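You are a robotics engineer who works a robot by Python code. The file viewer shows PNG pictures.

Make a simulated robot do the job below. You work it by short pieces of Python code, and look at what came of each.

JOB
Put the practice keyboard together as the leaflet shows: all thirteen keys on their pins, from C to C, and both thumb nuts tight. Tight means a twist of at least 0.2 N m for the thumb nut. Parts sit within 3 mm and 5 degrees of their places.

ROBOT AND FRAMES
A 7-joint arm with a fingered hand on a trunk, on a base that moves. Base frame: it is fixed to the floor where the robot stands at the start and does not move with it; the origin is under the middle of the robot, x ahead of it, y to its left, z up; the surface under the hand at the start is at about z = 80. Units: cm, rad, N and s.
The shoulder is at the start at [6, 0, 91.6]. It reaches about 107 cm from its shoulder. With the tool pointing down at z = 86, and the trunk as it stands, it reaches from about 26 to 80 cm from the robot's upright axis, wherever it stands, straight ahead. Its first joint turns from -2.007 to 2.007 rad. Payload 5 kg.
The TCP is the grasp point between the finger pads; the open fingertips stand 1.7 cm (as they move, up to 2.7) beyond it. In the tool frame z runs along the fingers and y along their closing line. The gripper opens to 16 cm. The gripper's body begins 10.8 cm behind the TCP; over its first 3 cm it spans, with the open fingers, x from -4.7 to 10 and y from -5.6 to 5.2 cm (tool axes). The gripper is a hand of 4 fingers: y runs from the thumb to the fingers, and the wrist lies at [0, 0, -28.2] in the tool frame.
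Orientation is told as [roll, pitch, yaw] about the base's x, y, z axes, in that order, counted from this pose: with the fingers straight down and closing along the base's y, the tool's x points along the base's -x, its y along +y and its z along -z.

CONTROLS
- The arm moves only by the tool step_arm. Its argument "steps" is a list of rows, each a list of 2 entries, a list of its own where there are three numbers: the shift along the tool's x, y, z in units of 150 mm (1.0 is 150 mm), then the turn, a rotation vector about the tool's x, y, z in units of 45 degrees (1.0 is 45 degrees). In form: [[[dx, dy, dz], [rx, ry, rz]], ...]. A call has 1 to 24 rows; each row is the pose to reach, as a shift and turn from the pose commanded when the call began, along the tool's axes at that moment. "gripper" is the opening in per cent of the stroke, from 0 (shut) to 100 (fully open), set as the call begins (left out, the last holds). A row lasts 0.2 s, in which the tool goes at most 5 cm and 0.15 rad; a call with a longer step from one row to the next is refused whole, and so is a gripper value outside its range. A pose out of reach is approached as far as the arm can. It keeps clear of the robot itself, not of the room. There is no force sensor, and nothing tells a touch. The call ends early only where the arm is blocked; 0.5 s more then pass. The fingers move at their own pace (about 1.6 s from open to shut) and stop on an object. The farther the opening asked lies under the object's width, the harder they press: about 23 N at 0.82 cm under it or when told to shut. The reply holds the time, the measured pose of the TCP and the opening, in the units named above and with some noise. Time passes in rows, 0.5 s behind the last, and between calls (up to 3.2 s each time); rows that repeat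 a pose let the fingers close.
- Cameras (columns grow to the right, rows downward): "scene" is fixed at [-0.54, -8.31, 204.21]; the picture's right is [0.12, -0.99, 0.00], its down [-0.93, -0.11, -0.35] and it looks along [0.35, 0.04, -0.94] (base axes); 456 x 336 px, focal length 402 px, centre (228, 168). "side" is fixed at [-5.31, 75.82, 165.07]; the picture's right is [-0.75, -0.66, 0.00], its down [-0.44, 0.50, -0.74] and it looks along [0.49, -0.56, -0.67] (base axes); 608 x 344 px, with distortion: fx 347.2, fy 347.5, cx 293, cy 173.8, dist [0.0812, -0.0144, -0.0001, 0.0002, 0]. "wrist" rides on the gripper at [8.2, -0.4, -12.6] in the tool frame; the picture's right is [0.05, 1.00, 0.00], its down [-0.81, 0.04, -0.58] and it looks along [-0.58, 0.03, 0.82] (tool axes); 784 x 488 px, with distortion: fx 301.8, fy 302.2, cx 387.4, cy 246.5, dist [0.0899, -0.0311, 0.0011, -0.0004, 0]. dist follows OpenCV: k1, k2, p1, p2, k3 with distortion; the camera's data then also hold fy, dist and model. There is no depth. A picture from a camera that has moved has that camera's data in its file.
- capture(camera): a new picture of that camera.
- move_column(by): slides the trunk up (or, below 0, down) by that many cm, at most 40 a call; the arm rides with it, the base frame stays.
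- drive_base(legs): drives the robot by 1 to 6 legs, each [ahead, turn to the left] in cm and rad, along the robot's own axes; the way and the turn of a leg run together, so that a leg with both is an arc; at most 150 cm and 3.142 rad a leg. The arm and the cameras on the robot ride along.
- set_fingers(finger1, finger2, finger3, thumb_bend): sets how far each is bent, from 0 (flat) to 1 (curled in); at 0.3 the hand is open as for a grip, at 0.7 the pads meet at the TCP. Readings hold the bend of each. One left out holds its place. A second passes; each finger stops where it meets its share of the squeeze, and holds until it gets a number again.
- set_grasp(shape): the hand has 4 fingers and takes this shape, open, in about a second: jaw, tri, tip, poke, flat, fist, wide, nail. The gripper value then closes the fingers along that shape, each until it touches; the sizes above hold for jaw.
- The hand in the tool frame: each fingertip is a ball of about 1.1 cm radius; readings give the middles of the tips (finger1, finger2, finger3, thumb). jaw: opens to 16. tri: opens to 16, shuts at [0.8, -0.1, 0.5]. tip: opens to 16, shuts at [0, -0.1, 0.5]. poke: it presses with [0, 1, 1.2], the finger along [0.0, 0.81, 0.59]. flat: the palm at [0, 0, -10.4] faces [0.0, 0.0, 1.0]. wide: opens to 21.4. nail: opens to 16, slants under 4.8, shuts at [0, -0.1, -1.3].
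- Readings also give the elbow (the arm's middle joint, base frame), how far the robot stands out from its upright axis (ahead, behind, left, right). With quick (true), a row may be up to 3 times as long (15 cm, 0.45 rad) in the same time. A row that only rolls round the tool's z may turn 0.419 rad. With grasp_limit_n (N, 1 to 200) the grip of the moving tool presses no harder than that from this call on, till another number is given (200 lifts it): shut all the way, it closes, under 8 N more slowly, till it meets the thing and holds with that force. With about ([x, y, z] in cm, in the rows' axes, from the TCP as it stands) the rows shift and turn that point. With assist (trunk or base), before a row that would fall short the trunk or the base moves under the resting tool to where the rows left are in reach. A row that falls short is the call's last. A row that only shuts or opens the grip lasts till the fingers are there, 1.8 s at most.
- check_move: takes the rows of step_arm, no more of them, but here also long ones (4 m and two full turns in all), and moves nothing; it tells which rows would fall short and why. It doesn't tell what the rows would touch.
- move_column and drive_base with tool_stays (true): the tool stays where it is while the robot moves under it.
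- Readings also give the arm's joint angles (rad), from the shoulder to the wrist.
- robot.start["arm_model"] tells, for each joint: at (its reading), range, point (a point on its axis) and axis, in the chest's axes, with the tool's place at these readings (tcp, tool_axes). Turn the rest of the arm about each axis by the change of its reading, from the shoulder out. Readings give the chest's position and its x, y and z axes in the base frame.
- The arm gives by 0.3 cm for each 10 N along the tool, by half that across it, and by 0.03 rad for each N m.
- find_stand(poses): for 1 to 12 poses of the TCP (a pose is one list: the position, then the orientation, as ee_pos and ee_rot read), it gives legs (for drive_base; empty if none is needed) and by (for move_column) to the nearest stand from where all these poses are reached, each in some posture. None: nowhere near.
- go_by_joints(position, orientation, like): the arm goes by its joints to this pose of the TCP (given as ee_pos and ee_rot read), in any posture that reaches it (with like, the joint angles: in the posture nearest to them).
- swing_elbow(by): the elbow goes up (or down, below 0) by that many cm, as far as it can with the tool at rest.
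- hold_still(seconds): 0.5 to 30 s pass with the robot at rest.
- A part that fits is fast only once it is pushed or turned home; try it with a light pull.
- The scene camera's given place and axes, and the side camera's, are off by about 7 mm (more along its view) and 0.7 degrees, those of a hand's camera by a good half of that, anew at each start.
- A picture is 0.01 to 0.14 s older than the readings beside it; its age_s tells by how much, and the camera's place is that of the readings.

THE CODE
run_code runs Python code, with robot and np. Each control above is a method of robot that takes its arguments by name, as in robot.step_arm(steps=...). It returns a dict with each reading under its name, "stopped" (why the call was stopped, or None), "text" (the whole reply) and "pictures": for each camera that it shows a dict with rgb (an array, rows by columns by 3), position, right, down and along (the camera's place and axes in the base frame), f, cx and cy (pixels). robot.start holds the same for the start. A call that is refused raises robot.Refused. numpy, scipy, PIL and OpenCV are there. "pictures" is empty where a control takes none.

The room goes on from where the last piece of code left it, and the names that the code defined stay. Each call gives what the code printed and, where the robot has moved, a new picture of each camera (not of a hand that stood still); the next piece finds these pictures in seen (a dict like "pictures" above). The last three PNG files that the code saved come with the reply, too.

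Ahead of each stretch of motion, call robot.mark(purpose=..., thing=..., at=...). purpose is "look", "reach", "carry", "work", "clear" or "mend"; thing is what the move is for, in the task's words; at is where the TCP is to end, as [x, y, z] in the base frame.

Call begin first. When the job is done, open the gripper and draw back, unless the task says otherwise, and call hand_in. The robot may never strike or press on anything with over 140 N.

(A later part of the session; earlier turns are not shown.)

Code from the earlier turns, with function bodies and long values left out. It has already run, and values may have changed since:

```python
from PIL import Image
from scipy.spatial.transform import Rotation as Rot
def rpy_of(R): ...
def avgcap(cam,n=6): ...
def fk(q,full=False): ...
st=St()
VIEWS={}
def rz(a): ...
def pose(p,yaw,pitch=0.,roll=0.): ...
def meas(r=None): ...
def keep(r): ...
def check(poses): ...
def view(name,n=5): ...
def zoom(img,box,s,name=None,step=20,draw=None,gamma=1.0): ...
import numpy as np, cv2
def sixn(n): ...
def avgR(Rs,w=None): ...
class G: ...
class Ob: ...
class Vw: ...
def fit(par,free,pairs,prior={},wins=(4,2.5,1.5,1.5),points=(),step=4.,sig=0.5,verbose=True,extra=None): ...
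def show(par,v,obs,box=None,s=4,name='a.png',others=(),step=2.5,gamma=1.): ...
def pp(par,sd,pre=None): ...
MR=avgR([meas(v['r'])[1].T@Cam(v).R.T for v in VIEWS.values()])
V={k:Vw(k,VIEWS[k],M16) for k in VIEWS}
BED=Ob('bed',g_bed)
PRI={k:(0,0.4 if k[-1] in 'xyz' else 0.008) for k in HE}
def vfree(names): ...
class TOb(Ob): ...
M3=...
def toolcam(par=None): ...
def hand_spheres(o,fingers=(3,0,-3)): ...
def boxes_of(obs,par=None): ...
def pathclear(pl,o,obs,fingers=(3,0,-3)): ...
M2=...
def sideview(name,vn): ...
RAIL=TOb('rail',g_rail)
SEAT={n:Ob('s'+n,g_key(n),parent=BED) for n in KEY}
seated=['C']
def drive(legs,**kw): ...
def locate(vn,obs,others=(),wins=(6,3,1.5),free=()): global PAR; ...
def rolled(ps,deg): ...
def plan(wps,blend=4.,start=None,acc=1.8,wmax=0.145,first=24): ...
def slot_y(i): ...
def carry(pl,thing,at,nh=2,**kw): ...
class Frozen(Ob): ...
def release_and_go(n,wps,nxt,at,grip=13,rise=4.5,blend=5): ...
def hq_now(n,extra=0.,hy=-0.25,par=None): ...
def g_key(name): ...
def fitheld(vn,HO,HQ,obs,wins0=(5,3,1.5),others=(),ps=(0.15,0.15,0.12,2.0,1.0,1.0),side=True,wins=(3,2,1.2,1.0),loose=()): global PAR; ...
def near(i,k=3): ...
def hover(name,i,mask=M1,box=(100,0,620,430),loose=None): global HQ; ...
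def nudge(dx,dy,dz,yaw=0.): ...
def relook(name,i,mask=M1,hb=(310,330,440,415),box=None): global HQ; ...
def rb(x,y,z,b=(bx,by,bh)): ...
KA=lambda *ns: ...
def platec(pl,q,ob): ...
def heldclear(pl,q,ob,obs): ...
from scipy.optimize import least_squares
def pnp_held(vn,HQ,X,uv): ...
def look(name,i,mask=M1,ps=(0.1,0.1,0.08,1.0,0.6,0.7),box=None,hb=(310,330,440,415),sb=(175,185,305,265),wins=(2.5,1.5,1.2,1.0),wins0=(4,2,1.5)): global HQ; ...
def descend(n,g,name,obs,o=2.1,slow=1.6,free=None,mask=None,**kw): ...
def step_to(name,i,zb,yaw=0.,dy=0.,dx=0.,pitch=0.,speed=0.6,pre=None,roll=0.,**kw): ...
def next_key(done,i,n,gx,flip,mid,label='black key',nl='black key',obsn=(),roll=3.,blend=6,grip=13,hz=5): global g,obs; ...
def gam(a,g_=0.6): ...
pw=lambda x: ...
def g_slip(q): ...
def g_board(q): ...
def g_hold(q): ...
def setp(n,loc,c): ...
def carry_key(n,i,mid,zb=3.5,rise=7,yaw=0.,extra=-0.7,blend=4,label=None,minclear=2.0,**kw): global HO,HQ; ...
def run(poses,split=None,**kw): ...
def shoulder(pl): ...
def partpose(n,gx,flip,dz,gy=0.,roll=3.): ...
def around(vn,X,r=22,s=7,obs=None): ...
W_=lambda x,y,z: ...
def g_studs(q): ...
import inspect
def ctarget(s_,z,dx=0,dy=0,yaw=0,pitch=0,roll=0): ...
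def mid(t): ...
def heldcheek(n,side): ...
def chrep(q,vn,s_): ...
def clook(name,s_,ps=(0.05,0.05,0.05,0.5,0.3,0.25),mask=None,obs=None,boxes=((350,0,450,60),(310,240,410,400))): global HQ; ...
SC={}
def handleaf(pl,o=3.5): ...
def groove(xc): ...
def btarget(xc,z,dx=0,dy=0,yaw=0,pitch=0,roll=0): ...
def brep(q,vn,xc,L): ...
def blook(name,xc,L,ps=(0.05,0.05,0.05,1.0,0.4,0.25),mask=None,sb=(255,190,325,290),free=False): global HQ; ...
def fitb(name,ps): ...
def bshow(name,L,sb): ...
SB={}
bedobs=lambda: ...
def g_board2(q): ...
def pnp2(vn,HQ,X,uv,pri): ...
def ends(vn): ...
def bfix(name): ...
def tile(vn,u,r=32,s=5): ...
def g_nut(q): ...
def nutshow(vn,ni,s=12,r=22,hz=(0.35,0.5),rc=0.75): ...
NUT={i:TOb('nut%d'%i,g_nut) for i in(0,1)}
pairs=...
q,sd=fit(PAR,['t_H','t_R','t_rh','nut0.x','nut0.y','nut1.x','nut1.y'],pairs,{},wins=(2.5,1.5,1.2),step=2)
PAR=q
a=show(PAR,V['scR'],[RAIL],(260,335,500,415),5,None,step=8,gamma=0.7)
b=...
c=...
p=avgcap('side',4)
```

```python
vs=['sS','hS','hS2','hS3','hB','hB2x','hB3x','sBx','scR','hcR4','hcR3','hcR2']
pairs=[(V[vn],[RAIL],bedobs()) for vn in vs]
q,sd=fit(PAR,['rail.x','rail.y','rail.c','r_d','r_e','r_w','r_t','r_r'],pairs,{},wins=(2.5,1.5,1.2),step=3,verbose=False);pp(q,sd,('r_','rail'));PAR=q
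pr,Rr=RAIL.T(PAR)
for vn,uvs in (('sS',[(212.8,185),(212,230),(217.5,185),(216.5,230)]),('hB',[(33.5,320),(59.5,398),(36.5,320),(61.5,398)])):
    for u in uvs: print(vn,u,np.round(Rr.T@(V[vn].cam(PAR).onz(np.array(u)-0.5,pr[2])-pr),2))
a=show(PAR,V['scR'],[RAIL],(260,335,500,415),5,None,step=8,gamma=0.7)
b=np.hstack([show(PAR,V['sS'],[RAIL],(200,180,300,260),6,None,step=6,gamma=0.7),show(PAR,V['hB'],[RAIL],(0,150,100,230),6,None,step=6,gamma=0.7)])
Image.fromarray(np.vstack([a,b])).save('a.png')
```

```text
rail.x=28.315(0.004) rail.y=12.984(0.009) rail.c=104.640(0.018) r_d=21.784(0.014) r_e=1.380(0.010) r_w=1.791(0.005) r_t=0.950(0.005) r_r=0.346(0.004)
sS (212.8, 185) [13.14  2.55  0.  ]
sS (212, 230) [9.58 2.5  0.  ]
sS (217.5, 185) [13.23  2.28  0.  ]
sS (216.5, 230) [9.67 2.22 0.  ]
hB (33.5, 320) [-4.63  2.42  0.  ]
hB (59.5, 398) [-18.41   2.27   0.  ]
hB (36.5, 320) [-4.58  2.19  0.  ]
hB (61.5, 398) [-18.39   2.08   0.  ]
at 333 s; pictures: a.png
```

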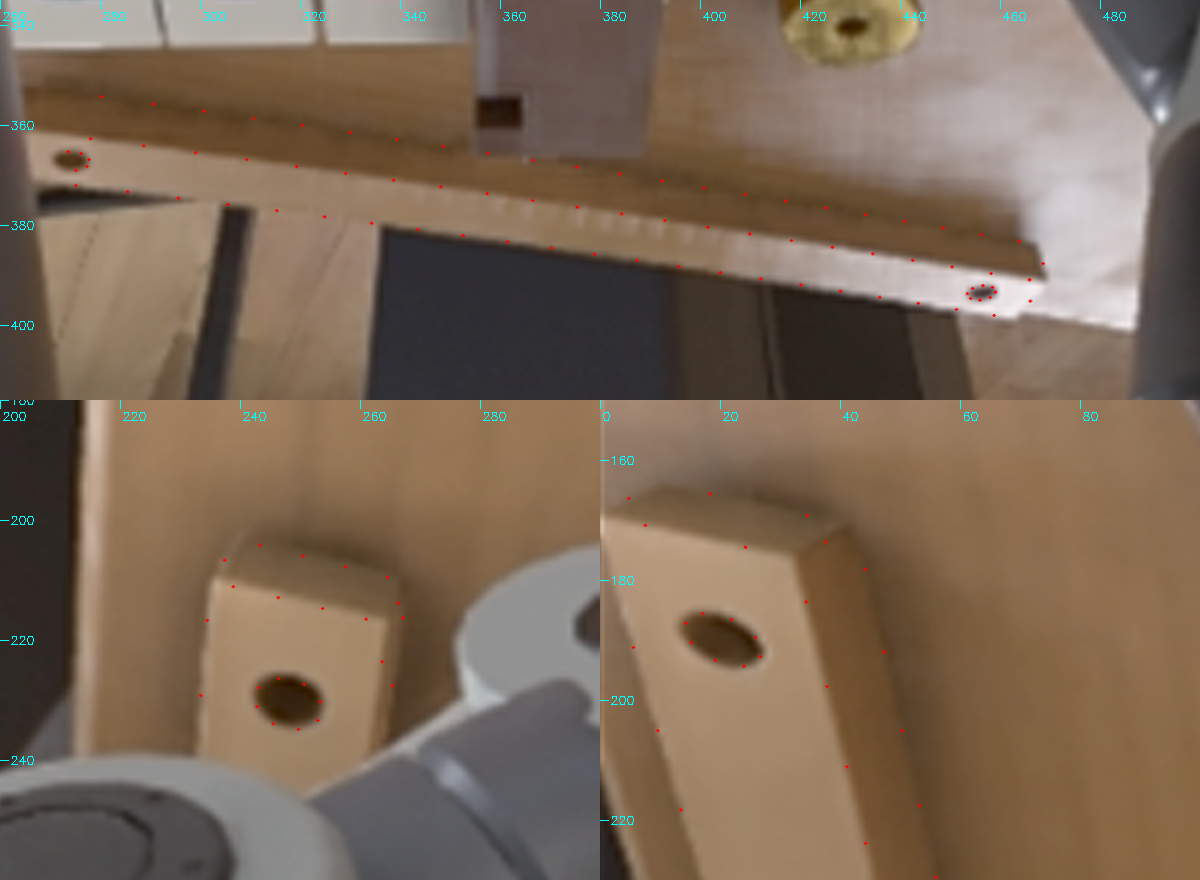

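```python
def hs_asym(of,ot):
    A=hand_spheres(of);B=hand_spheres(ot);return np.vstack([A[A[:,4]<3],B[B[:,4]==3]])
def clear2(ps,Hs,bx,lim=1.0):
    X=Hs[:,:3]@ps[1].T+ps[0];out={}
    for n,p,R,B in bx:
        if len(B)==0: continue
        L=(X-p)@R;dd=np.maximum(np.maximum(B[None,:,:3]-L[:,None],L[:,None]-B[None,:,3:]),0);d=np.linalg.norm(dd,axis=2).min(1)-Hs[:,3]
        if d.min()<lim: out[n]=(round(float(d.min()),2),'123T'[int(Hs[d.argmin(),4])])
    return out
bx=boxes_of([SB['board']]+list(SC.values())+[SEAT[n] for n in seated])
pb,Rb=BED.T(PAR)
for name,of,ot,zt in (('sym, no drag',1.55,1.55,1.27),('asym no drag',-0.2,3.3,1.27),('asym drag',-0.6,3.7,0.95),('sym drag',1.55,1.55,0.95)):
    Hs=hs_asym(of,ot);yf=1.1+of/2;yt=-1.3-ot/2;roll0=np.degrees((1.08-zt+0.18)/(yf-yt))
    for tilt in (0,-4,-8):
        res=[]
        for zb in (4.2,3.9,3.6,3.3,3.0):
            Rh=rolled(pose([0,0,0],31.43-90),roll0+tilt)[1]
            tip=np.array([0,yt,0.42]);X=pb+Rb@np.array([3.29-0.9-1.15,-5.7,zb+zt])
            res.append(clear2((X-Rh@tip,Rh),Hs,bx).get('sboard',(1,))[0])
        print(name,'roll %.1f'%roll0,'tilt',tilt,res)
```

```text
sym, no drag roll -0.1 tilt 0 [0.38, 0.17, -0.01, -0.25, -0.45]
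sym, no drag roll -0.1 tilt -4 [0.59, 0.38, 0.21, 0.0, -0.19]
sym, no drag roll -0.1 tilt -8 [0.76, 0.6, 0.43, 0.25, 0.07]
asym no drag roll -0.1 tilt 0 [0.65, 0.47, 0.3, 0.12, -0.06]
asym no drag roll -0.1 tilt -4 [0.81, 0.68, 0.52, 0.37, 0.19]
asym no drag roll -0.1 tilt -8 [0.96, 0.88, 0.73, 0.61, 0.45]
asym drag roll 4.5 tilt 0 [0.28, 0.1, -0.09, -0.28, -0.45]
asym drag roll 4.5 tilt -4 [0.49, 0.32, 0.15, -0.03, -0.18]
asym drag roll 4.5 tilt -8 [0.7, 0.54, 0.4, 0.23, 0.1]
sym drag roll 4.5 tilt 0 [-0.1, -0.3, -0.55, -0.76, -0.96]
sym drag roll 4.5 tilt -4 [0.12, -0.07, -0.3, -0.5, -0.7]
sym drag roll 4.5 tilt -8 [0.34, 0.16, -0.05, -0.24, -0.43]
at 333 s; pictures: none, as the robot has not moved
```

```python
def floor_map(v,ext=(-110,50,-90,70),s=3):
    xs=np.arange(ext[1],ext[0],-1/s);ys=np.arange(ext[3],ext[2],-1/s);X,Y=np.meshgrid(xs,ys,indexing='ij');P_=np.c_[X.ravel(),Y.ravel(),np.zeros(X.size)]
    c=v.cam(PAR);uv=c.proj(P_);ok=np.ones(len(P_),bool)
    back=c.onz(np.array([v.img.shape[1]/2,v.img.shape[0]/2]),0);ax=back-c.p;ax/=np.linalg.norm(ax);d=P_-c.p;ok=(d@ax)/np.linalg.norm(d,axis=1)>0.55
    uv[~ok]=-10
    im=cv2.remap(gam(v.img,0.8).astype(np.uint8),uv[:,0].reshape(X.shape).astype(np.float32),uv[:,1].reshape(X.shape).astype(np.float32),cv2.INTER_LINEAR).copy()
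    for (x,y),col in (((0,0),(0,255,0)),((-5,-5),(255,0,0))): cv2.circle(im,(int((ext[3]-y)*s),int((ext[1]-x)*s)),int(31*s),col,1)
    return im
ims=[floor_map(V[n]) for n in('sBxs','sc9','hcL2','hcR','pS','hS')]
Image.fromarray(np.vstack([np.hstack(ims[:3]),np.hstack(ims[3:])])).save('a.png')
```

```text
at 333 s; pictures: a.png
```

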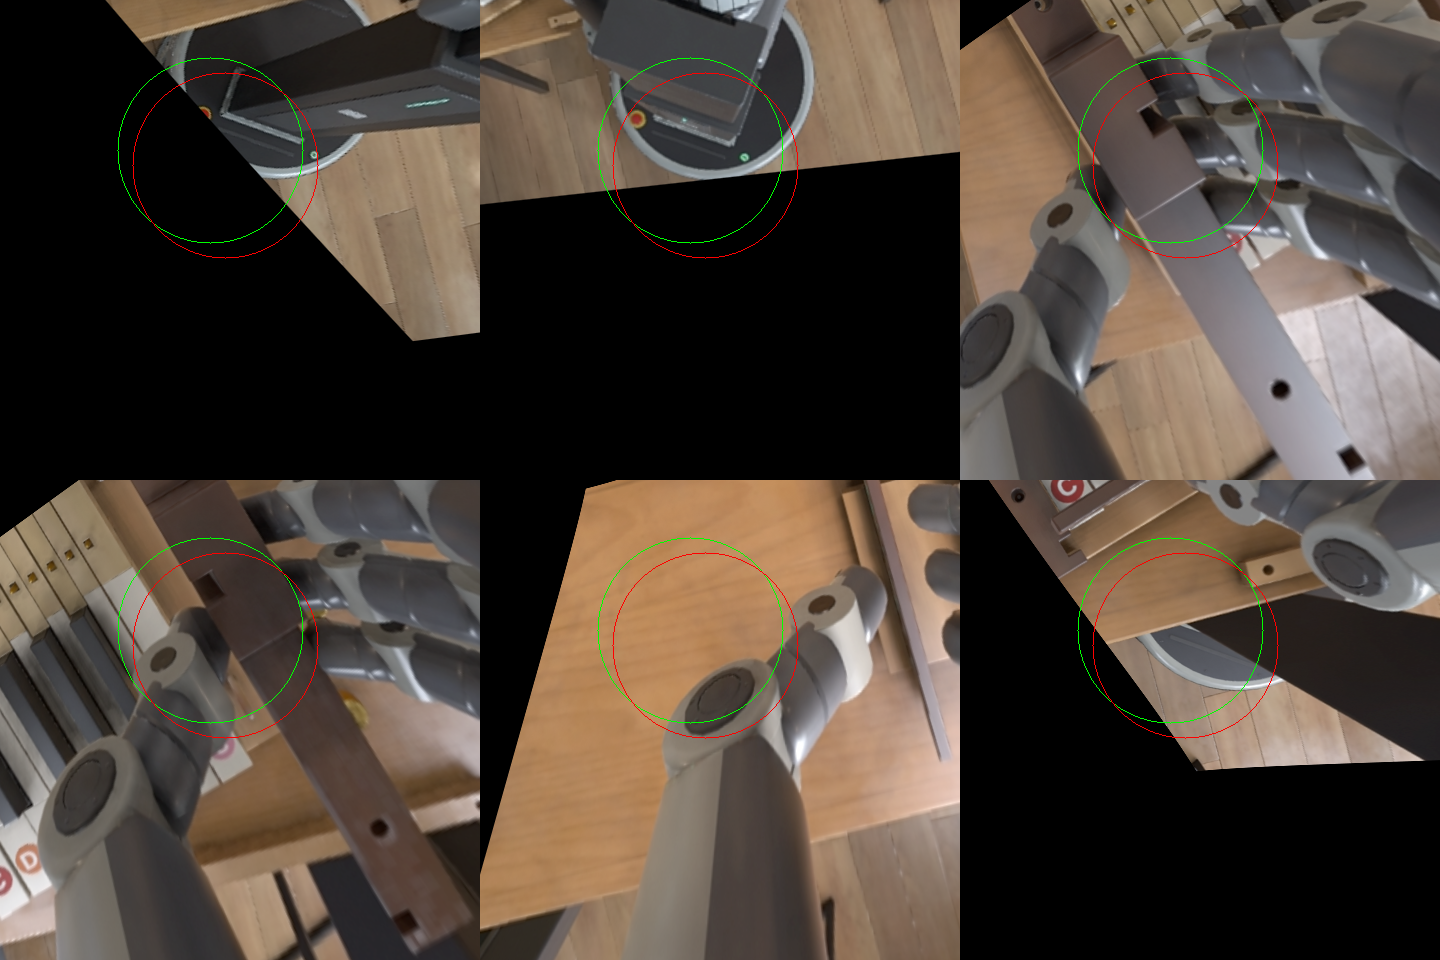

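```python
wps=[(st.p+[0,0,4.5],st.R),pose([37,28,96],-70,roll=4)]
pl=plan(wps,blend=2.5);r=check(pl);shoulder(pl);print(pathclear(pl,1.9,[SB['board']]+list(SC.values())))
if 'every row' in r['text']:
    robot.mark(purpose='clear',thing='name board',at=[37.,28.,96.])
    run(pl)
    robot.mark(purpose='reach',thing='stop rail',at=[26.7,15.7,81.7])
    drive([[-24.4,1.2]],tool_stays=True)
    print(st.last['text'][:900])
```

```text
7 rows; check: every row is in reach
fingertips at the last pose, as now bent (base frame): [[37.9, 31.4, 95.5], [39.0, 28.6, 95.5], [40.0, 25.8, 95.5], [35.0, 27.2, 95.4]]
shoulder-wrist 39.8..51.2
{'sboard': (0.51, '1')}
t 334.7 pos [37.08, 27.85, 95.86] rpy [  4.18   0.23 -69.67] open 1.87 stop None | err [ 0.08 -0.15 -0.14] [ 0.28 -0.09  0.33] q [-0.929, 0.127, 0.791, 2.283, -0.45, 0.857, 0.958]
t 344.8 pos [37.12, 27.99, 95.98] rpy [  3.78   0.23 -69.67] open 1.87 stop None | err [ 0.12 -0.01 -0.02] [0.14 0.28 0.33] q [0.049, 0.33, 0.031, 1.953, -0.298, 0.929, 0.274]
[20.91  -7.42  -0.344] [ -1.05  -13.28    0.857] None
time: 344.8
ee_pos: [37.12, 27.99, 95.98]
ee_rot: [0.066, 0.004, -1.216]
opening: 1.87
shape: jaw
bend: [0.65, 0.65, 0.65, 0.65]
fingertips: [[2.97, 2.02, 0.65], [-0.02, 1.97, 0.72], [-3.02, 2.03, 0.63], [-0.04, -2.19, 0.43]]
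joint angles: [0.049, 0.33, 0.031, 1.953, -0.298, 0.929, 0.274]
elbow: [14.09, 3.24, 146.59]
trunk travel left (down, up): [-72.3, 26.7]
robot x, y, heading: [-1.05, -13.28, 0.857]
stands out: [64.3, 30.2, 34.5, 34.5]
chest position: [-1.11, -13.37, 111.43]
chest axes: [[0.6536, 0.7569, -0.0002], [-0.7569, 0.6536, 0.0001], [0.0002, 0.0001, 1.0]]
at 345 s; pictures: scene, wrist, side
```

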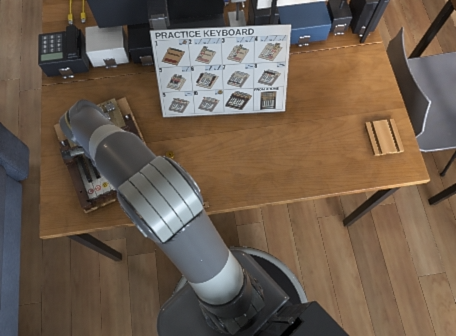

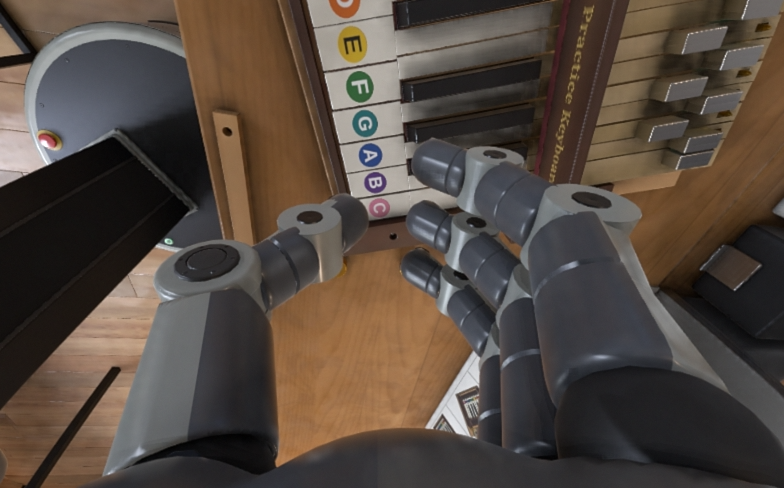

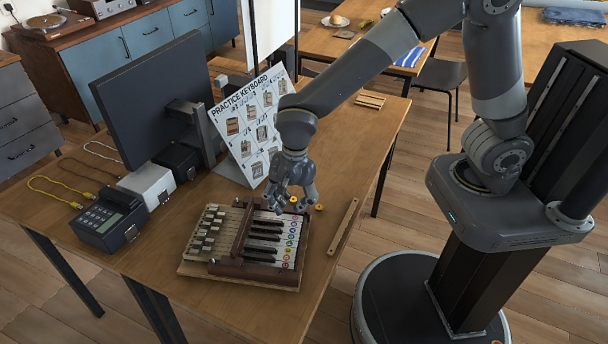

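```python
view('dR',4);V['dR']=Vw('dR',VIEWS['dR'],M2);locate('dR',[RAIL]+bedobs(),wins=(6,3,1.5))
pr,Rr=RAIL.T(PAR)
def railgrip(dz=0.,yt=3.57,zt=0.92,zf=1.1,gx=3.0,tf=(3.42,0.6),tt=(-2.5,0.42)):
    a0=np.degrees(np.arctan2(tf[1]-tt[1],tf[0]-tt[0]));a1=np.degrees(np.arcsin((zf-zt)/np.hypot(tf[0]-tt[0],tf[1]-tt[1])))
    R=partpose_R(a0+a1);return pr+Rr@[gx,yt,zt+dz]-R@np.array([0,*tt]),R
def partpose_R(roll): return rolled(pose([0,0,0],np.degrees(PAR['rail.c'])-180),roll)[1]
g=railgrip();h=railgrip(3.6);print(g[0],np.degrees(rpy_of(g[1])),Rr.T@(g[0]+g[1]@[0,3.42,0.6]-pr))
pl=plan([(h[0]+[2.5,3,4],h[1]),(*h,2.0)],blend=3);r=check(pl);shoulder(pl+[g]);print(pathclear(pl,3.6,[SB['board'],SB['slip']]+list(SC.values())+[SEAT[n] for n in seated]))
if 'every row' in r['text']:
    run(pl,gripper=22)
    r=robot.set_fingers(finger1=0.584,finger2=0.584,finger3=0.584,thumb_bend=0.64);keep(r);print(r['fingertips'],r['bend'],r['opening'])
    MR=[M2[0],M3[1],M3[2]]
    view('pR',4);V['pR']=Vw('pR',VIEWS['pR'],MR)
    show(PAR,V['pR'],[RAIL],(250,0,550,400),2.4,'a.png',step=5)
```

```text
dR/rail n=73 med 0.12 in0.5 0.93;  dR/bed n=59 med 0.31 in0.5 0.86;  dR/sE n=128 med 0.25 in0.5 0.87;  dR/sD n=22 med 0.51 in0.5 0.45;  dR/sF n=131 med 0.43 in0.5 0.54;  dR/sG n=131 med 0.34 in0.5 0.65;  dR/sA n=112 med 0.49 in0.5 0.55;  dR/sB n=93 med 0.43 in0.5 0.61;  dR/sC2 n=82 med 0.42 in0.5 0.62;  dR/sk2 n=75 med 0.39 in0.5 0.57;  dR/sk3 n=156 med 0.38 in0.5 0.65;  dR/sk1 n=180 med 0.58 in0.5 0.43;  dR/sk5 n=49 med 0.52 in0.5 0.47;  dR/scR n=37 med 0.66 in0.5 0.27;  dR/sslip n=97 med 0.76 in0.5 0.10;  dR/sboard n=78 med 0.36 in0.5 0.71;
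dR~x=-0.062(0.007) dR~y=0.075(0.011) dR~z=-0.106(0.006) dR~a=-0.002(0.050) dR~b=0.066(0.029) dR~c=-0.110(0.015)
anchor shift [ 0.095 -0.011 -0.102] rot [0.2  0.32 0.22]
[26.49216758 15.60828001 81.47078557] [ 3.48312970e+00  1.27222187e-14 -7.53602145e+01] [ 3.   -2.35  1.1 ]
8 rows; check: every row is in reach
fingertips at the last pose, as now bent (base frame): [[27.8, 19.0, 84.5], [28.6, 16.1, 84.4], [29.3, 13.2, 84.5], [24.5, 15.0, 84.5]]
shoulder-wrist 32.5..48.8
{}
t 346.9 pos [26.79, 15.48, 84.99] rpy [  3.5    0.   -75.11] open 3.53 stop None | err [ 0.3  -0.13 -0.08] [ 0.   -0.01  0.25] q [0.019, 0.257, -0.012, 2.487, -0.194, 0.401, 0.552]
[[3.02, 3.35, 0.61], [0.0, 3.47, 0.71], [-2.99, 3.49, 0.58], [-0.02, -2.49, 0.39]] [0.58, 0.58, 0.58, 0.64] 5.13
Traceback (most recent call last):
  File "code210", line 13, in <module>
    view('pR',4);V['pR']=Vw('pR',VIEWS['pR'],MR)
                         ~~^^^^^^^^^^^^^^^^^^^^^
AttributeError: 'list' object has no attribute 'T'
at 348 s; pictures: scene, wrist, side
```

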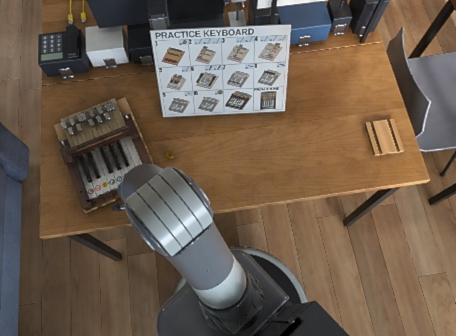

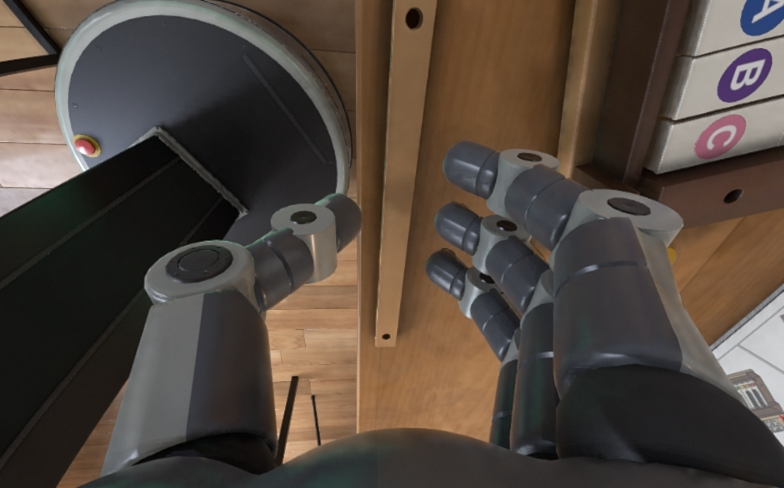

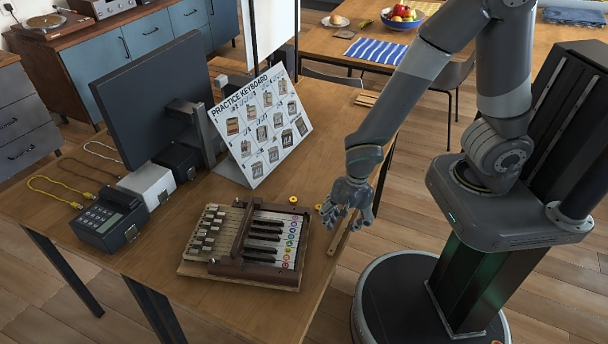

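```python
MRail=MR
import dis,io,contextlib
s=io.StringIO()
with contextlib.redirect_stdout(s): dis.dis(Vw.__init__)
L_=s.getvalue().split('\n');i=[k for k,l in enumerate(L_) if 'MR' in l];print(i)
print('\n'.join(l.strip()[:70] for l in L_[max(0,i[0]-25):i[-1]+25]))
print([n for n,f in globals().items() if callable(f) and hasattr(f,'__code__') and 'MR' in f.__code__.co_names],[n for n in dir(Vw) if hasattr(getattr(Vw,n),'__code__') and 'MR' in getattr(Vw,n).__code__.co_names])
print(vars(V['dR']).keys())
```

```text
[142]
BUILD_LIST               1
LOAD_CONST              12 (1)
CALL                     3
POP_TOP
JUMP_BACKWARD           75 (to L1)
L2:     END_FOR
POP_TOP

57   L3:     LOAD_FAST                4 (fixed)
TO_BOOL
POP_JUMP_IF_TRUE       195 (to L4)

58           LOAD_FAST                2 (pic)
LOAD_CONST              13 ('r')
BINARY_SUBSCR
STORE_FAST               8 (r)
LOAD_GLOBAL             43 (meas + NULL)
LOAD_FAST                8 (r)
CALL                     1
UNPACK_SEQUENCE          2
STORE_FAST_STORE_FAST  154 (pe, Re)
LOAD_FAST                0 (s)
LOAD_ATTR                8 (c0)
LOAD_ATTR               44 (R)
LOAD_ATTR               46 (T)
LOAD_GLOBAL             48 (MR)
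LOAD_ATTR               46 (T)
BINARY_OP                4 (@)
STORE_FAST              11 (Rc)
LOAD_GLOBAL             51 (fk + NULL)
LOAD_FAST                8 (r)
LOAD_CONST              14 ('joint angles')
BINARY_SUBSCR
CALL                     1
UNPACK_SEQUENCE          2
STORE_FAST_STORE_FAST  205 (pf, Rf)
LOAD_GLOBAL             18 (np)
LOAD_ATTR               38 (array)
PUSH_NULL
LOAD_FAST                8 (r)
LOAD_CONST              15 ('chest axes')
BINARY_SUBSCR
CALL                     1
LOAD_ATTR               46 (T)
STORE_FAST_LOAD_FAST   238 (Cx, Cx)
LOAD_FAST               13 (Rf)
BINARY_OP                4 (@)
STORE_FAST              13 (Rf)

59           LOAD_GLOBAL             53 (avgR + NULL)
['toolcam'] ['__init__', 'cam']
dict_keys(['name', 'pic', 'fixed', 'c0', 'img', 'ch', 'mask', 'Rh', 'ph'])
at 348 s; pictures: none, as the robot has not moved
```

```python
def dd(f):
    return ' '.join('%s'%(i.argrepr or i.opname[:6]) for i in dis.get_instructions(f))
print(dd(toolcam));print();print(dd(Vw.cam));print();print(dd(Vw.__init__)[-900:])
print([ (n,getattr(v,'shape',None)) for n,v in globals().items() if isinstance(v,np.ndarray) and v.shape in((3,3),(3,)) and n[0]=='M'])
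```

```text
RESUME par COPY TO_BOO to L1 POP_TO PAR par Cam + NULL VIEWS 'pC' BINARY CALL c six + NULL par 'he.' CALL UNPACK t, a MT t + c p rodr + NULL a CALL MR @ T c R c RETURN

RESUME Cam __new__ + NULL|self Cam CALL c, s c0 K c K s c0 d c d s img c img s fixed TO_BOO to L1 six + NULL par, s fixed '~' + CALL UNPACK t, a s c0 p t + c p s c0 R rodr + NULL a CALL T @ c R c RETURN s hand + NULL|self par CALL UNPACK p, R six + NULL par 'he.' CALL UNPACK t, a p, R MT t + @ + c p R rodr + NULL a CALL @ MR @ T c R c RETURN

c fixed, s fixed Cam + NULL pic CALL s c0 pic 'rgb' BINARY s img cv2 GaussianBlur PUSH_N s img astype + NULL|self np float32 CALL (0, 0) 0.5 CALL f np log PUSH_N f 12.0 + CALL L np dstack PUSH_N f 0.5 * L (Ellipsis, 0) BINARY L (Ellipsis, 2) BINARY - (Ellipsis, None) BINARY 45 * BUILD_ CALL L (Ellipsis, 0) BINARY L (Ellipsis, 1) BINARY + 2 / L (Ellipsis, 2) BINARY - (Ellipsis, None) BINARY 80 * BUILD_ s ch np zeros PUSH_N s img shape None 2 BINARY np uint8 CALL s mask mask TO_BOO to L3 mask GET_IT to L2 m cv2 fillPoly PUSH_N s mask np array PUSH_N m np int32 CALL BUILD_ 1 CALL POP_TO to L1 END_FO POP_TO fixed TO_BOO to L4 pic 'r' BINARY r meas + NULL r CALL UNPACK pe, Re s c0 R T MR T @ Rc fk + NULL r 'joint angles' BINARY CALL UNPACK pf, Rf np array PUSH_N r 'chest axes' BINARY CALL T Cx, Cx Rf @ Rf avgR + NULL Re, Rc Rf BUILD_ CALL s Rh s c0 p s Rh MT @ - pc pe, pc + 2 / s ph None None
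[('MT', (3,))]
at 348 s; pictures: none, as the robot has not moved
```

```python
def recMR(v):
    r=v.pic['r'];Re=meas(r)[1];Rf=np.array(r['chest axes']).T@fk(r['joint angles'])[1]
    s=least_squares(lambda x:Rot.from_matrix(avgR([Re,Rot.from_rotvec(x).as_matrix()@v.Rh,Rf])@v.Rh.T).as_rotvec()*1e3,np.zeros(3),xtol=1e-14,ftol=1e-14)
    Rc=Rot.from_rotvec(s.x).as_matrix()@v.Rh;return Rc.T@v.c0.R.T
Ms=[recMR(V[n]) for n in('dR','hS','pcR')];print(Ms[0].round(4),[abs(m-Ms[0]).max() for m in Ms])
MR=Ms[0]
t_=Vw('x',V['hcR'].pic,M2);print(abs(t_.Rh-V['hcR'].Rh).max(),abs(t_.ph-V['hcR'].ph).max())
V['pR']=Vw('pR',VIEWS['pR'],MRail)
locate('pR',[RAIL]+bedobs(),wins=(6,3,1.5),free=['rail'])
pr,Rr=RAIL.T(PAR);c=V['pR'].cam(PAR)
show(PAR,V['pR'],[RAIL],(300,0,500,400),3,'a.png',step=5)
im=V['pR'].img.astype(float)
for v_ in (30,100,170,300,380): print(v_,im[v_-3:v_+4,350:368].mean((0,2)).round())
```

```text
[[ 0.0524 -0.8153 -0.5767]
 [ 0.9986  0.0419  0.0315]
 [-0.0016 -0.5775  0.8164]] [np.float64(0.0), np.float64(7.91033905045424e-16), np.float64(9.71445146547012e-16)]
5.551115123125783e-16 0.0
  pR/rail n=247 med 0.20 in0.5 0.69;  pR/bed n=21 med 1.19 in0.5 0.00;  pR/sA n=17 med 0.71 in0.5 0.41;  pR/sB n=20 med 0.18 in0.5 0.80;  pR/sC2 n=24 med 0.33 in0.5 0.62;  pR/scR n=38 med 0.26 in0.5 0.76;  pR/sslip n=63 med 0.46 in0.5 0.54;
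moved {'rail.x': 0.09, 'rail.y': 0.05, 'rail.c': 0.1}
pR~x=-0.005(0.024) pR~y=0.021(0.017) pR~z=0.016(0.022) pR~a=-0.140(0.073) pR~b=0.055(0.081) pR~c=0.014(0.076)
anchor shift [ 0.217 -0.047 -0.075] rot [-0.18 -0.02  0.2 ]
30 [62. 62. 62. 61. 64. 79. 86. 84. 84. 83. 83. 79. 74. 71. 69. 68. 68. 69.]
100 [51. 52. 52. 52. 51. 57. 89. 84. 80. 77. 82. 74. 69. 66. 65. 64. 65. 64.]
170 [65. 71. 71. 70. 69. 69. 77. 85. 86. 88. 91. 82. 74. 70. 70. 68. 67. 66.]
300 [121. 121. 120. 120. 120. 119. 119. 120. 139. 118. 112.  90.  82.  81.
  81.  79.  80.  79.]
380 [107. 107. 106. 106. 106. 106. 121. 161. 169. 141. 113. 109. 109. 108.
 109. 112. 113. 113.]
at 348 s; pictures: a.png
```

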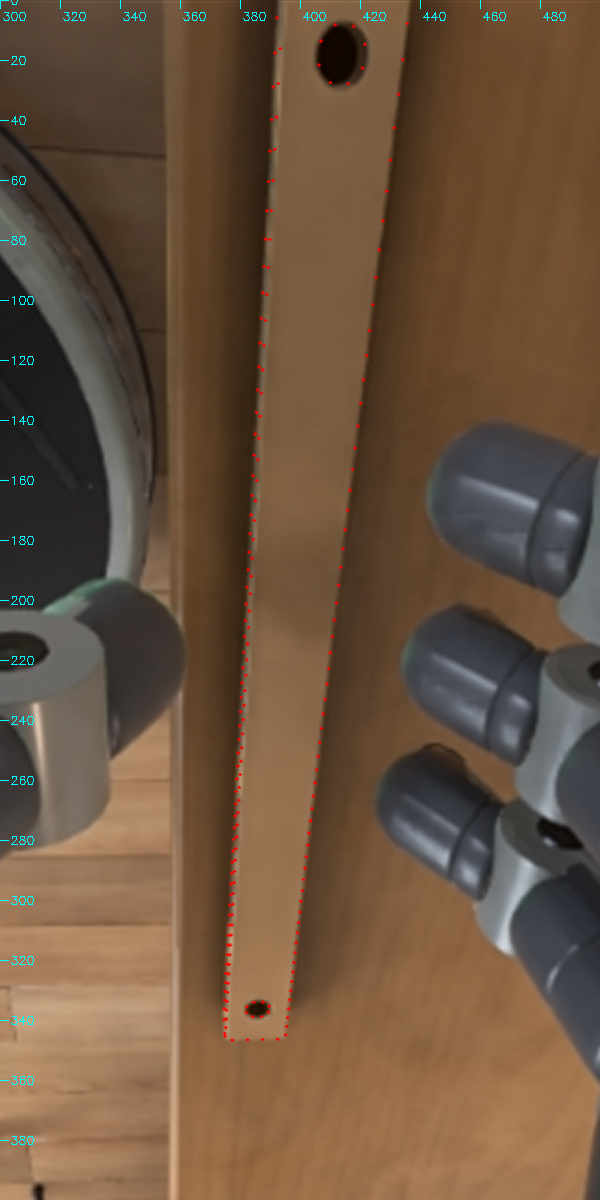

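```python
for u in((354.6,30),(355.5,100),(357,300),(356.3,380)): print(np.round(Rr.T@(c.onz(np.array(u),pr[2]-0.1)-pr),2))
ye=(Rr.T@(c.onz(np.array([355.9,170]),pr[2]-0.1)-pr))[1];print(ye)
g=railgrip(yt=ye+1.08,zt=0.88,zf=1.08,tf=(3.44,0.62),tt=(-2.49,0.4));print(g[0],np.degrees(rpy_of(g[1])),Rr.T@(g[0]+g[1]@[0,3.44,0.62]-pr))
pl=plan([(g[0]+[0,0,2],g[1]),(g[0]-[0,0,0.05],g[1],0.7)],blend=0.8);r=check(pl)
if 'every row' in r['text'] and 2.3<ye<2.7:
    run(pl)
    view('gR',4);V['gR']=Vw('gR',VIEWS['gR'],MRail);locate('gR',[RAIL]+bedobs(),wins=(4,2,1.3))
    print(np.round((np.array(st.last['fingertips'])@st.R.T+st.p-pr)@Rr,2))
    show(PAR,V['gR'],[RAIL],(280,0,520,400),2.6,'a.png',step=5)
```

```text
[10.31  2.58 -0.1 ]
[ 7.42  2.57 -0.1 ]
[-7.56  2.5  -0.1 ]
[-19.11   2.52  -0.1 ]
2.5726674074700324
[26.48342366 15.63183488 81.43479904] [  4.05611134   0.         -75.25655491] [ 3.         -2.27804081  1.08      ]
5 rows; check: every row is in reach
fingertips at the last pose, as now bent (base frame): [[29.0, 19.4, 81.1], [29.8, 16.5, 81.0], [30.5, 13.6, 81.0], [24.0, 15.0, 80.8]]
t 349.2 pos [26.52, 15.65, 81.6] rpy [  4.3   -0.11 -75.34] open 5.1 stop None | err [0.04 0.02 0.22] [-0.05 -0.26 -0.09] q [-0.024, 0.36, -0.045, 2.494, -0.187, 0.264, 0.635]
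  gR/rail n=239 med 0.20 in0.5 0.77;  gR/bed n=20 med 1.34 in0.5 0.00;  gR/sA n=1 med 0.50 in0.5 1.00;  gR/sB n=10 med 0.15 in0.5 0.90;  gR/sC2 n=12 med 0.40 in0.5 0.58;  gR/scR n=30 med 0.37 in0.5 0.63;  gR/sslip n=40 med 0.18 in0.5 0.88;
gR~x=-0.005(0.004) gR~y=0.069(0.004) gR~z=-0.080(0.012) gR~a=-0.058(0.035) gR~b=0.030(0.085) gR~c=0.073(0.023)
anchor shift [0.019 0.024 0.191] rot [-0.1  -0.21  0.03]
[[ 6.04 -2.21  1.23]
 [ 3.02 -2.4   1.26]
 [ 0.03 -2.35  1.28]
 [ 2.99  3.63  1.02]]
at 349 s; pictures: scene, wrist, side, a.png
```

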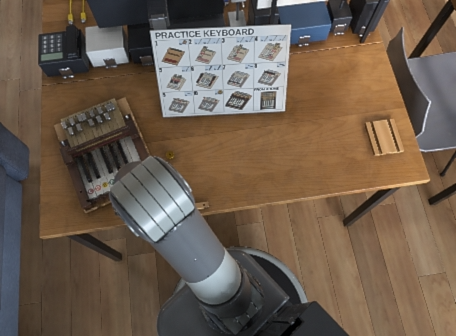

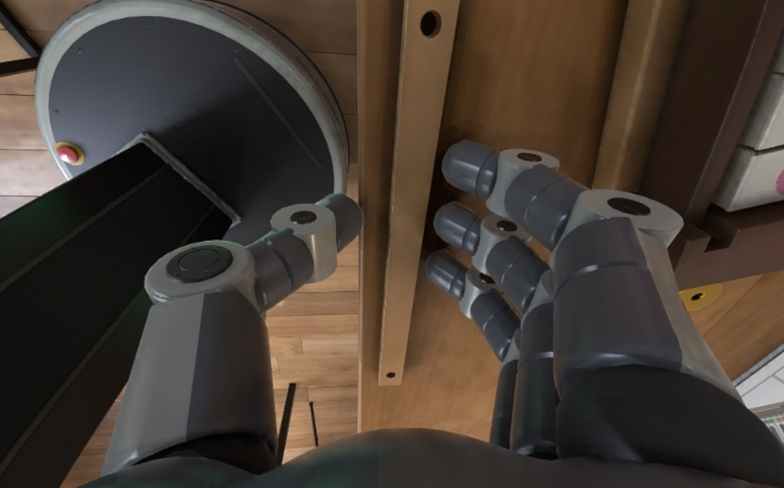

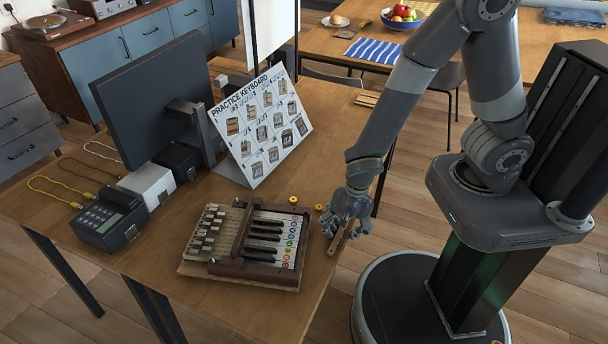

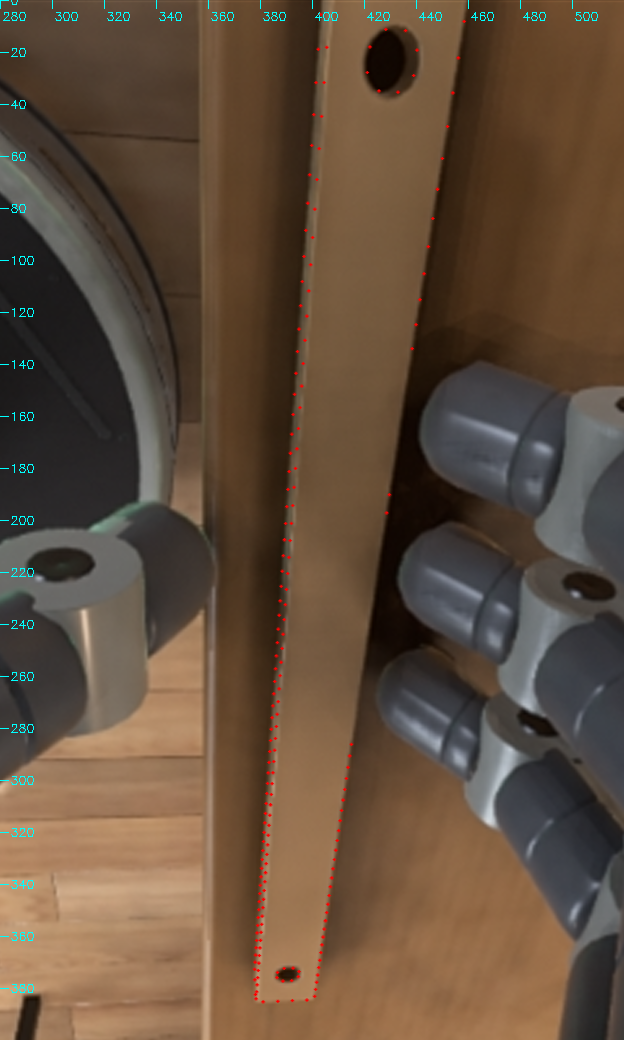

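```python
p0=st.p.copy()
run([(st.p-[0,0,0.17],st.R)])
view('gR2',4);V['gR2']=Vw('gR2',VIEWS['gR2'],MRail)
q,sd=fit(PAR,vfree(['gR2']),[(V['gR2'],[RAIL]+bedobs(),[])],PRI,wins=(4,2,1.3),verbose=False);PAR=q
print(V['gR2'].hand(PAR)[0]-p0,st.last['fingertips'],st.last['bend'])
ph_,Rh_=V['gR2'].hand(PAR);print(np.round((np.array(st.last['fingertips'])@Rh_.T+ph_-pr)@Rr,2))
sideview('gR2s','gR2');zoom(gam(V['gR2s'].img,0.7),(315,195,385,255),14,'b.png')
```

```text
t 349.9 pos [26.56, 15.66, 81.56] rpy [  4.53   0.29 -75.29] open 5.16 stop None | err [0.06 0.   0.15] [ 0.5  -0.17 -0.06] q [-0.023, 0.36, -0.045, 2.499, -0.183, 0.25, 0.637]
[ 0.05585836  0.01314534 -0.04127069] [[3.01, 3.51, 0.63], [-0.04, 3.41, 0.66], [-3.03, 3.52, 0.57], [-0.02, -2.49, 0.39]] [0.58, 0.58, 0.58, 0.64]
[[ 6.03 -2.43  1.2 ]
 [ 2.98 -2.34  1.16]
 [-0.01 -2.44  1.26]
 [ 2.99  3.57  0.97]]
at 350 s; pictures: scene, wrist, side, b.png
```

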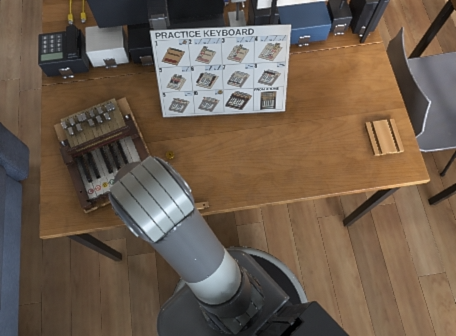

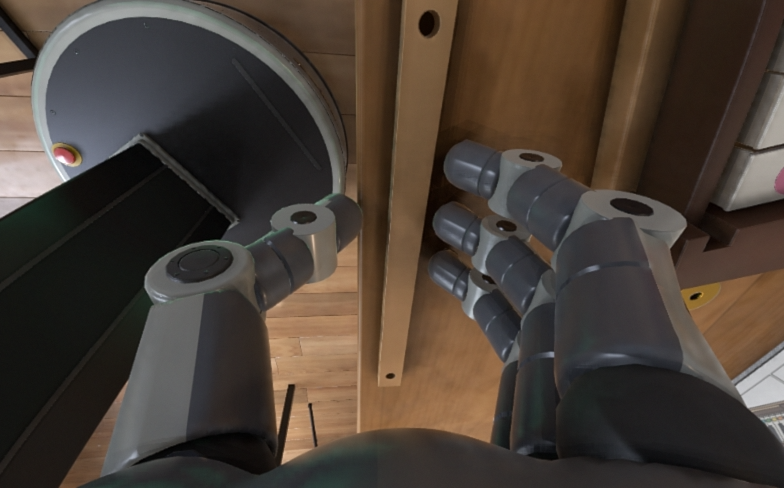

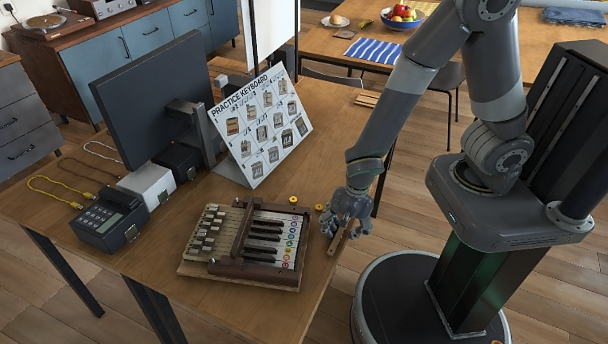

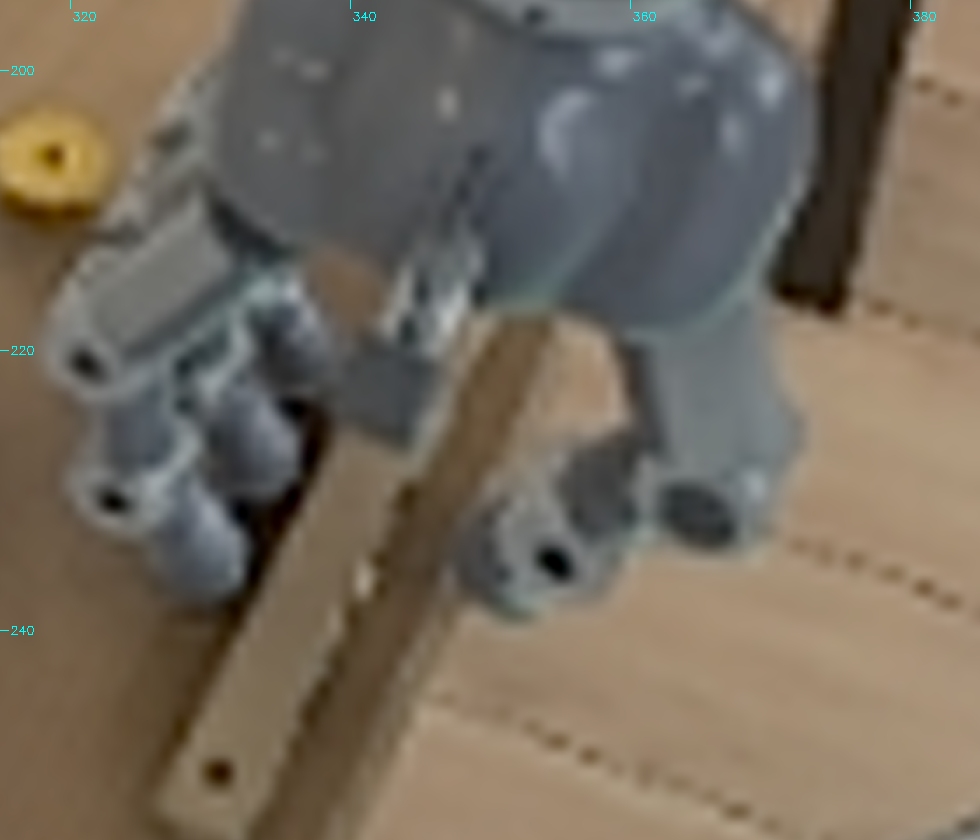

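```python
run([(st.p+[0,0,0.26],st.R)])
robot.mark(purpose='carry',thing='stop rail',at=[49.,42.,88.])
r=robot.set_fingers(finger1=0.73,finger2=0.73,finger3=0.73);keep(r);print(r['fingertips'],r['bend'],r['opening'],r['ee_pos'])
view('gR3',4)
Image.fromarray(VIEWS['gR3']['rgb'].astype(np.uint8)).crop((220,0,560,420)).resize((850,1050),Image.BICUBIC).save('a.png')
```

```text
t 350.6 pos [26.52, 15.66, 81.57] rpy [  4.3    0.   -75.23] open 5.19 stop None | err [ 0.02  0.   -0.1 ] [ 0.16 -0.03 -0.  ] q [-0.019, 0.36, -0.042, 2.496, -0.185, 0.26, 0.632]
[[2.93, 2.75, 0.68], [-0.04, 3.0, 0.72], [-2.96, 0.88, 0.27], [-0.02, -2.49, 0.39]] [0.61, 0.6, 0.71, 0.64] 4.68 [26.48, 15.74, 81.68]
at 352 s; pictures: scene, wrist, side, a.png
```

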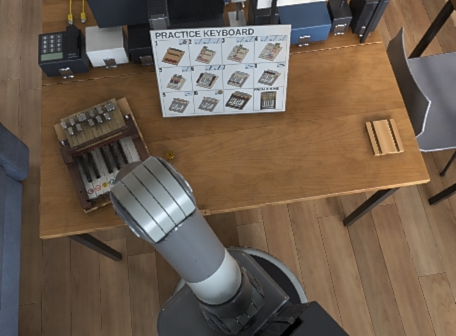

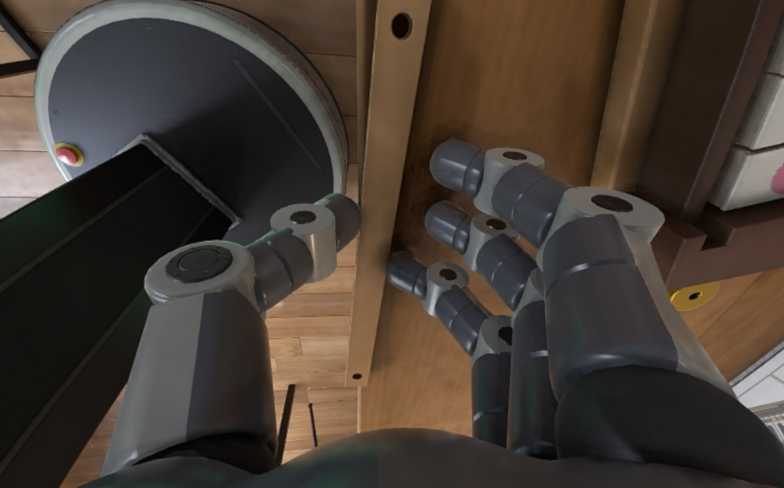

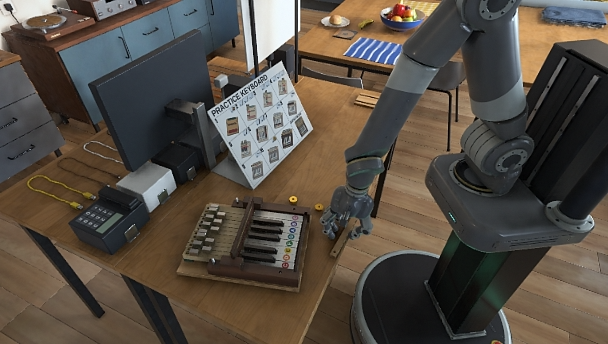

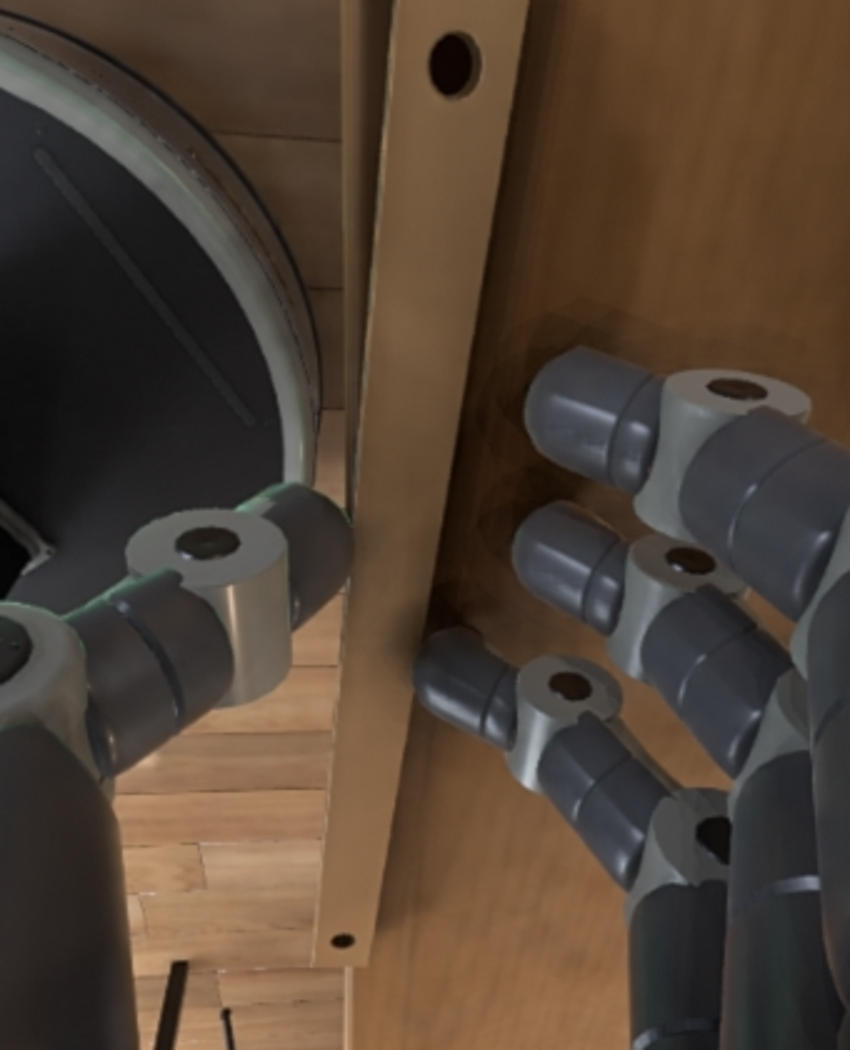

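```python
MR3=[M2[0],[(465,488),(470,360),(420,305),(384,280),(384,255),(400,246),(430,256),(420,222),(425,200),(445,196),(426,170),(432,145),(450,135),(485,144),(525,145),(545,158),(545,172),(575,185),(630,188),(665,210),(657,250),(730,385),(784,415),(784,488)],M2[2]]
V['gR3']=Vw('gR3',VIEWS['gR3'],MR3);pr0,Rr0=pr.copy(),Rr.copy()
q=dict(PAR)
for k in sixn('gR3~'): q[k]=PAR[k.replace('gR3','gR2')]
c=V['gR3'].cam(q);A=c.onz(np.array([401.5,25.5]),pr[2]+PAR['r_t']);B=c.onz(np.array([356.6,376.2]),pr[2]+PAR['r_t']);print(np.linalg.norm(A-B))
q['rail.x'],q['rail.y']=((A+B)/2)[:2];q['rail.c']=np.arctan2(*(A-B)[[1,0]])
q,sd=fit(q,['rail.x','rail.y','rail.c'],[(V['gR3'],[RAIL],[])],{},wins=(3,2,1.3));PAR=q
pr,Rr=RAIL.T(PAR);print('centre in old frame',Rr0.T@(pr-pr0),'turn',np.degrees(np.arctan2(Rr[1,0],Rr[0,0])-np.arctan2(Rr0[1,0],Rr0[0,0])),'edge',ye)
ph_,Rh_=V['gR3'].hand(PAR);print(np.round((np.array(st.last['fingertips'])@Rh_.T+ph_-pr)@Rr,2),ph_,st.p)
show(PAR,V['gR3'],[RAIL],(280,0,520,400),2.6,'a.png',step=5)
```

```text
21.705350339201438
  gR3/rail n=236 med 0.28 in0.5 0.65;
centre in old frame [-0.04462553  1.81435707  0.        ] turn -4.125422886437281 edge 2.5726674074700324
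[[ 6.27 -2.98  1.14]
 [ 3.32 -3.45  1.12]
 [ 0.25 -1.52  1.41]
 [ 2.94  2.04  1.04]] [26.48376691 15.69065331 81.59326066] [26.50289793 15.65535779 81.66552281]
at 352 s; pictures: a.png
```

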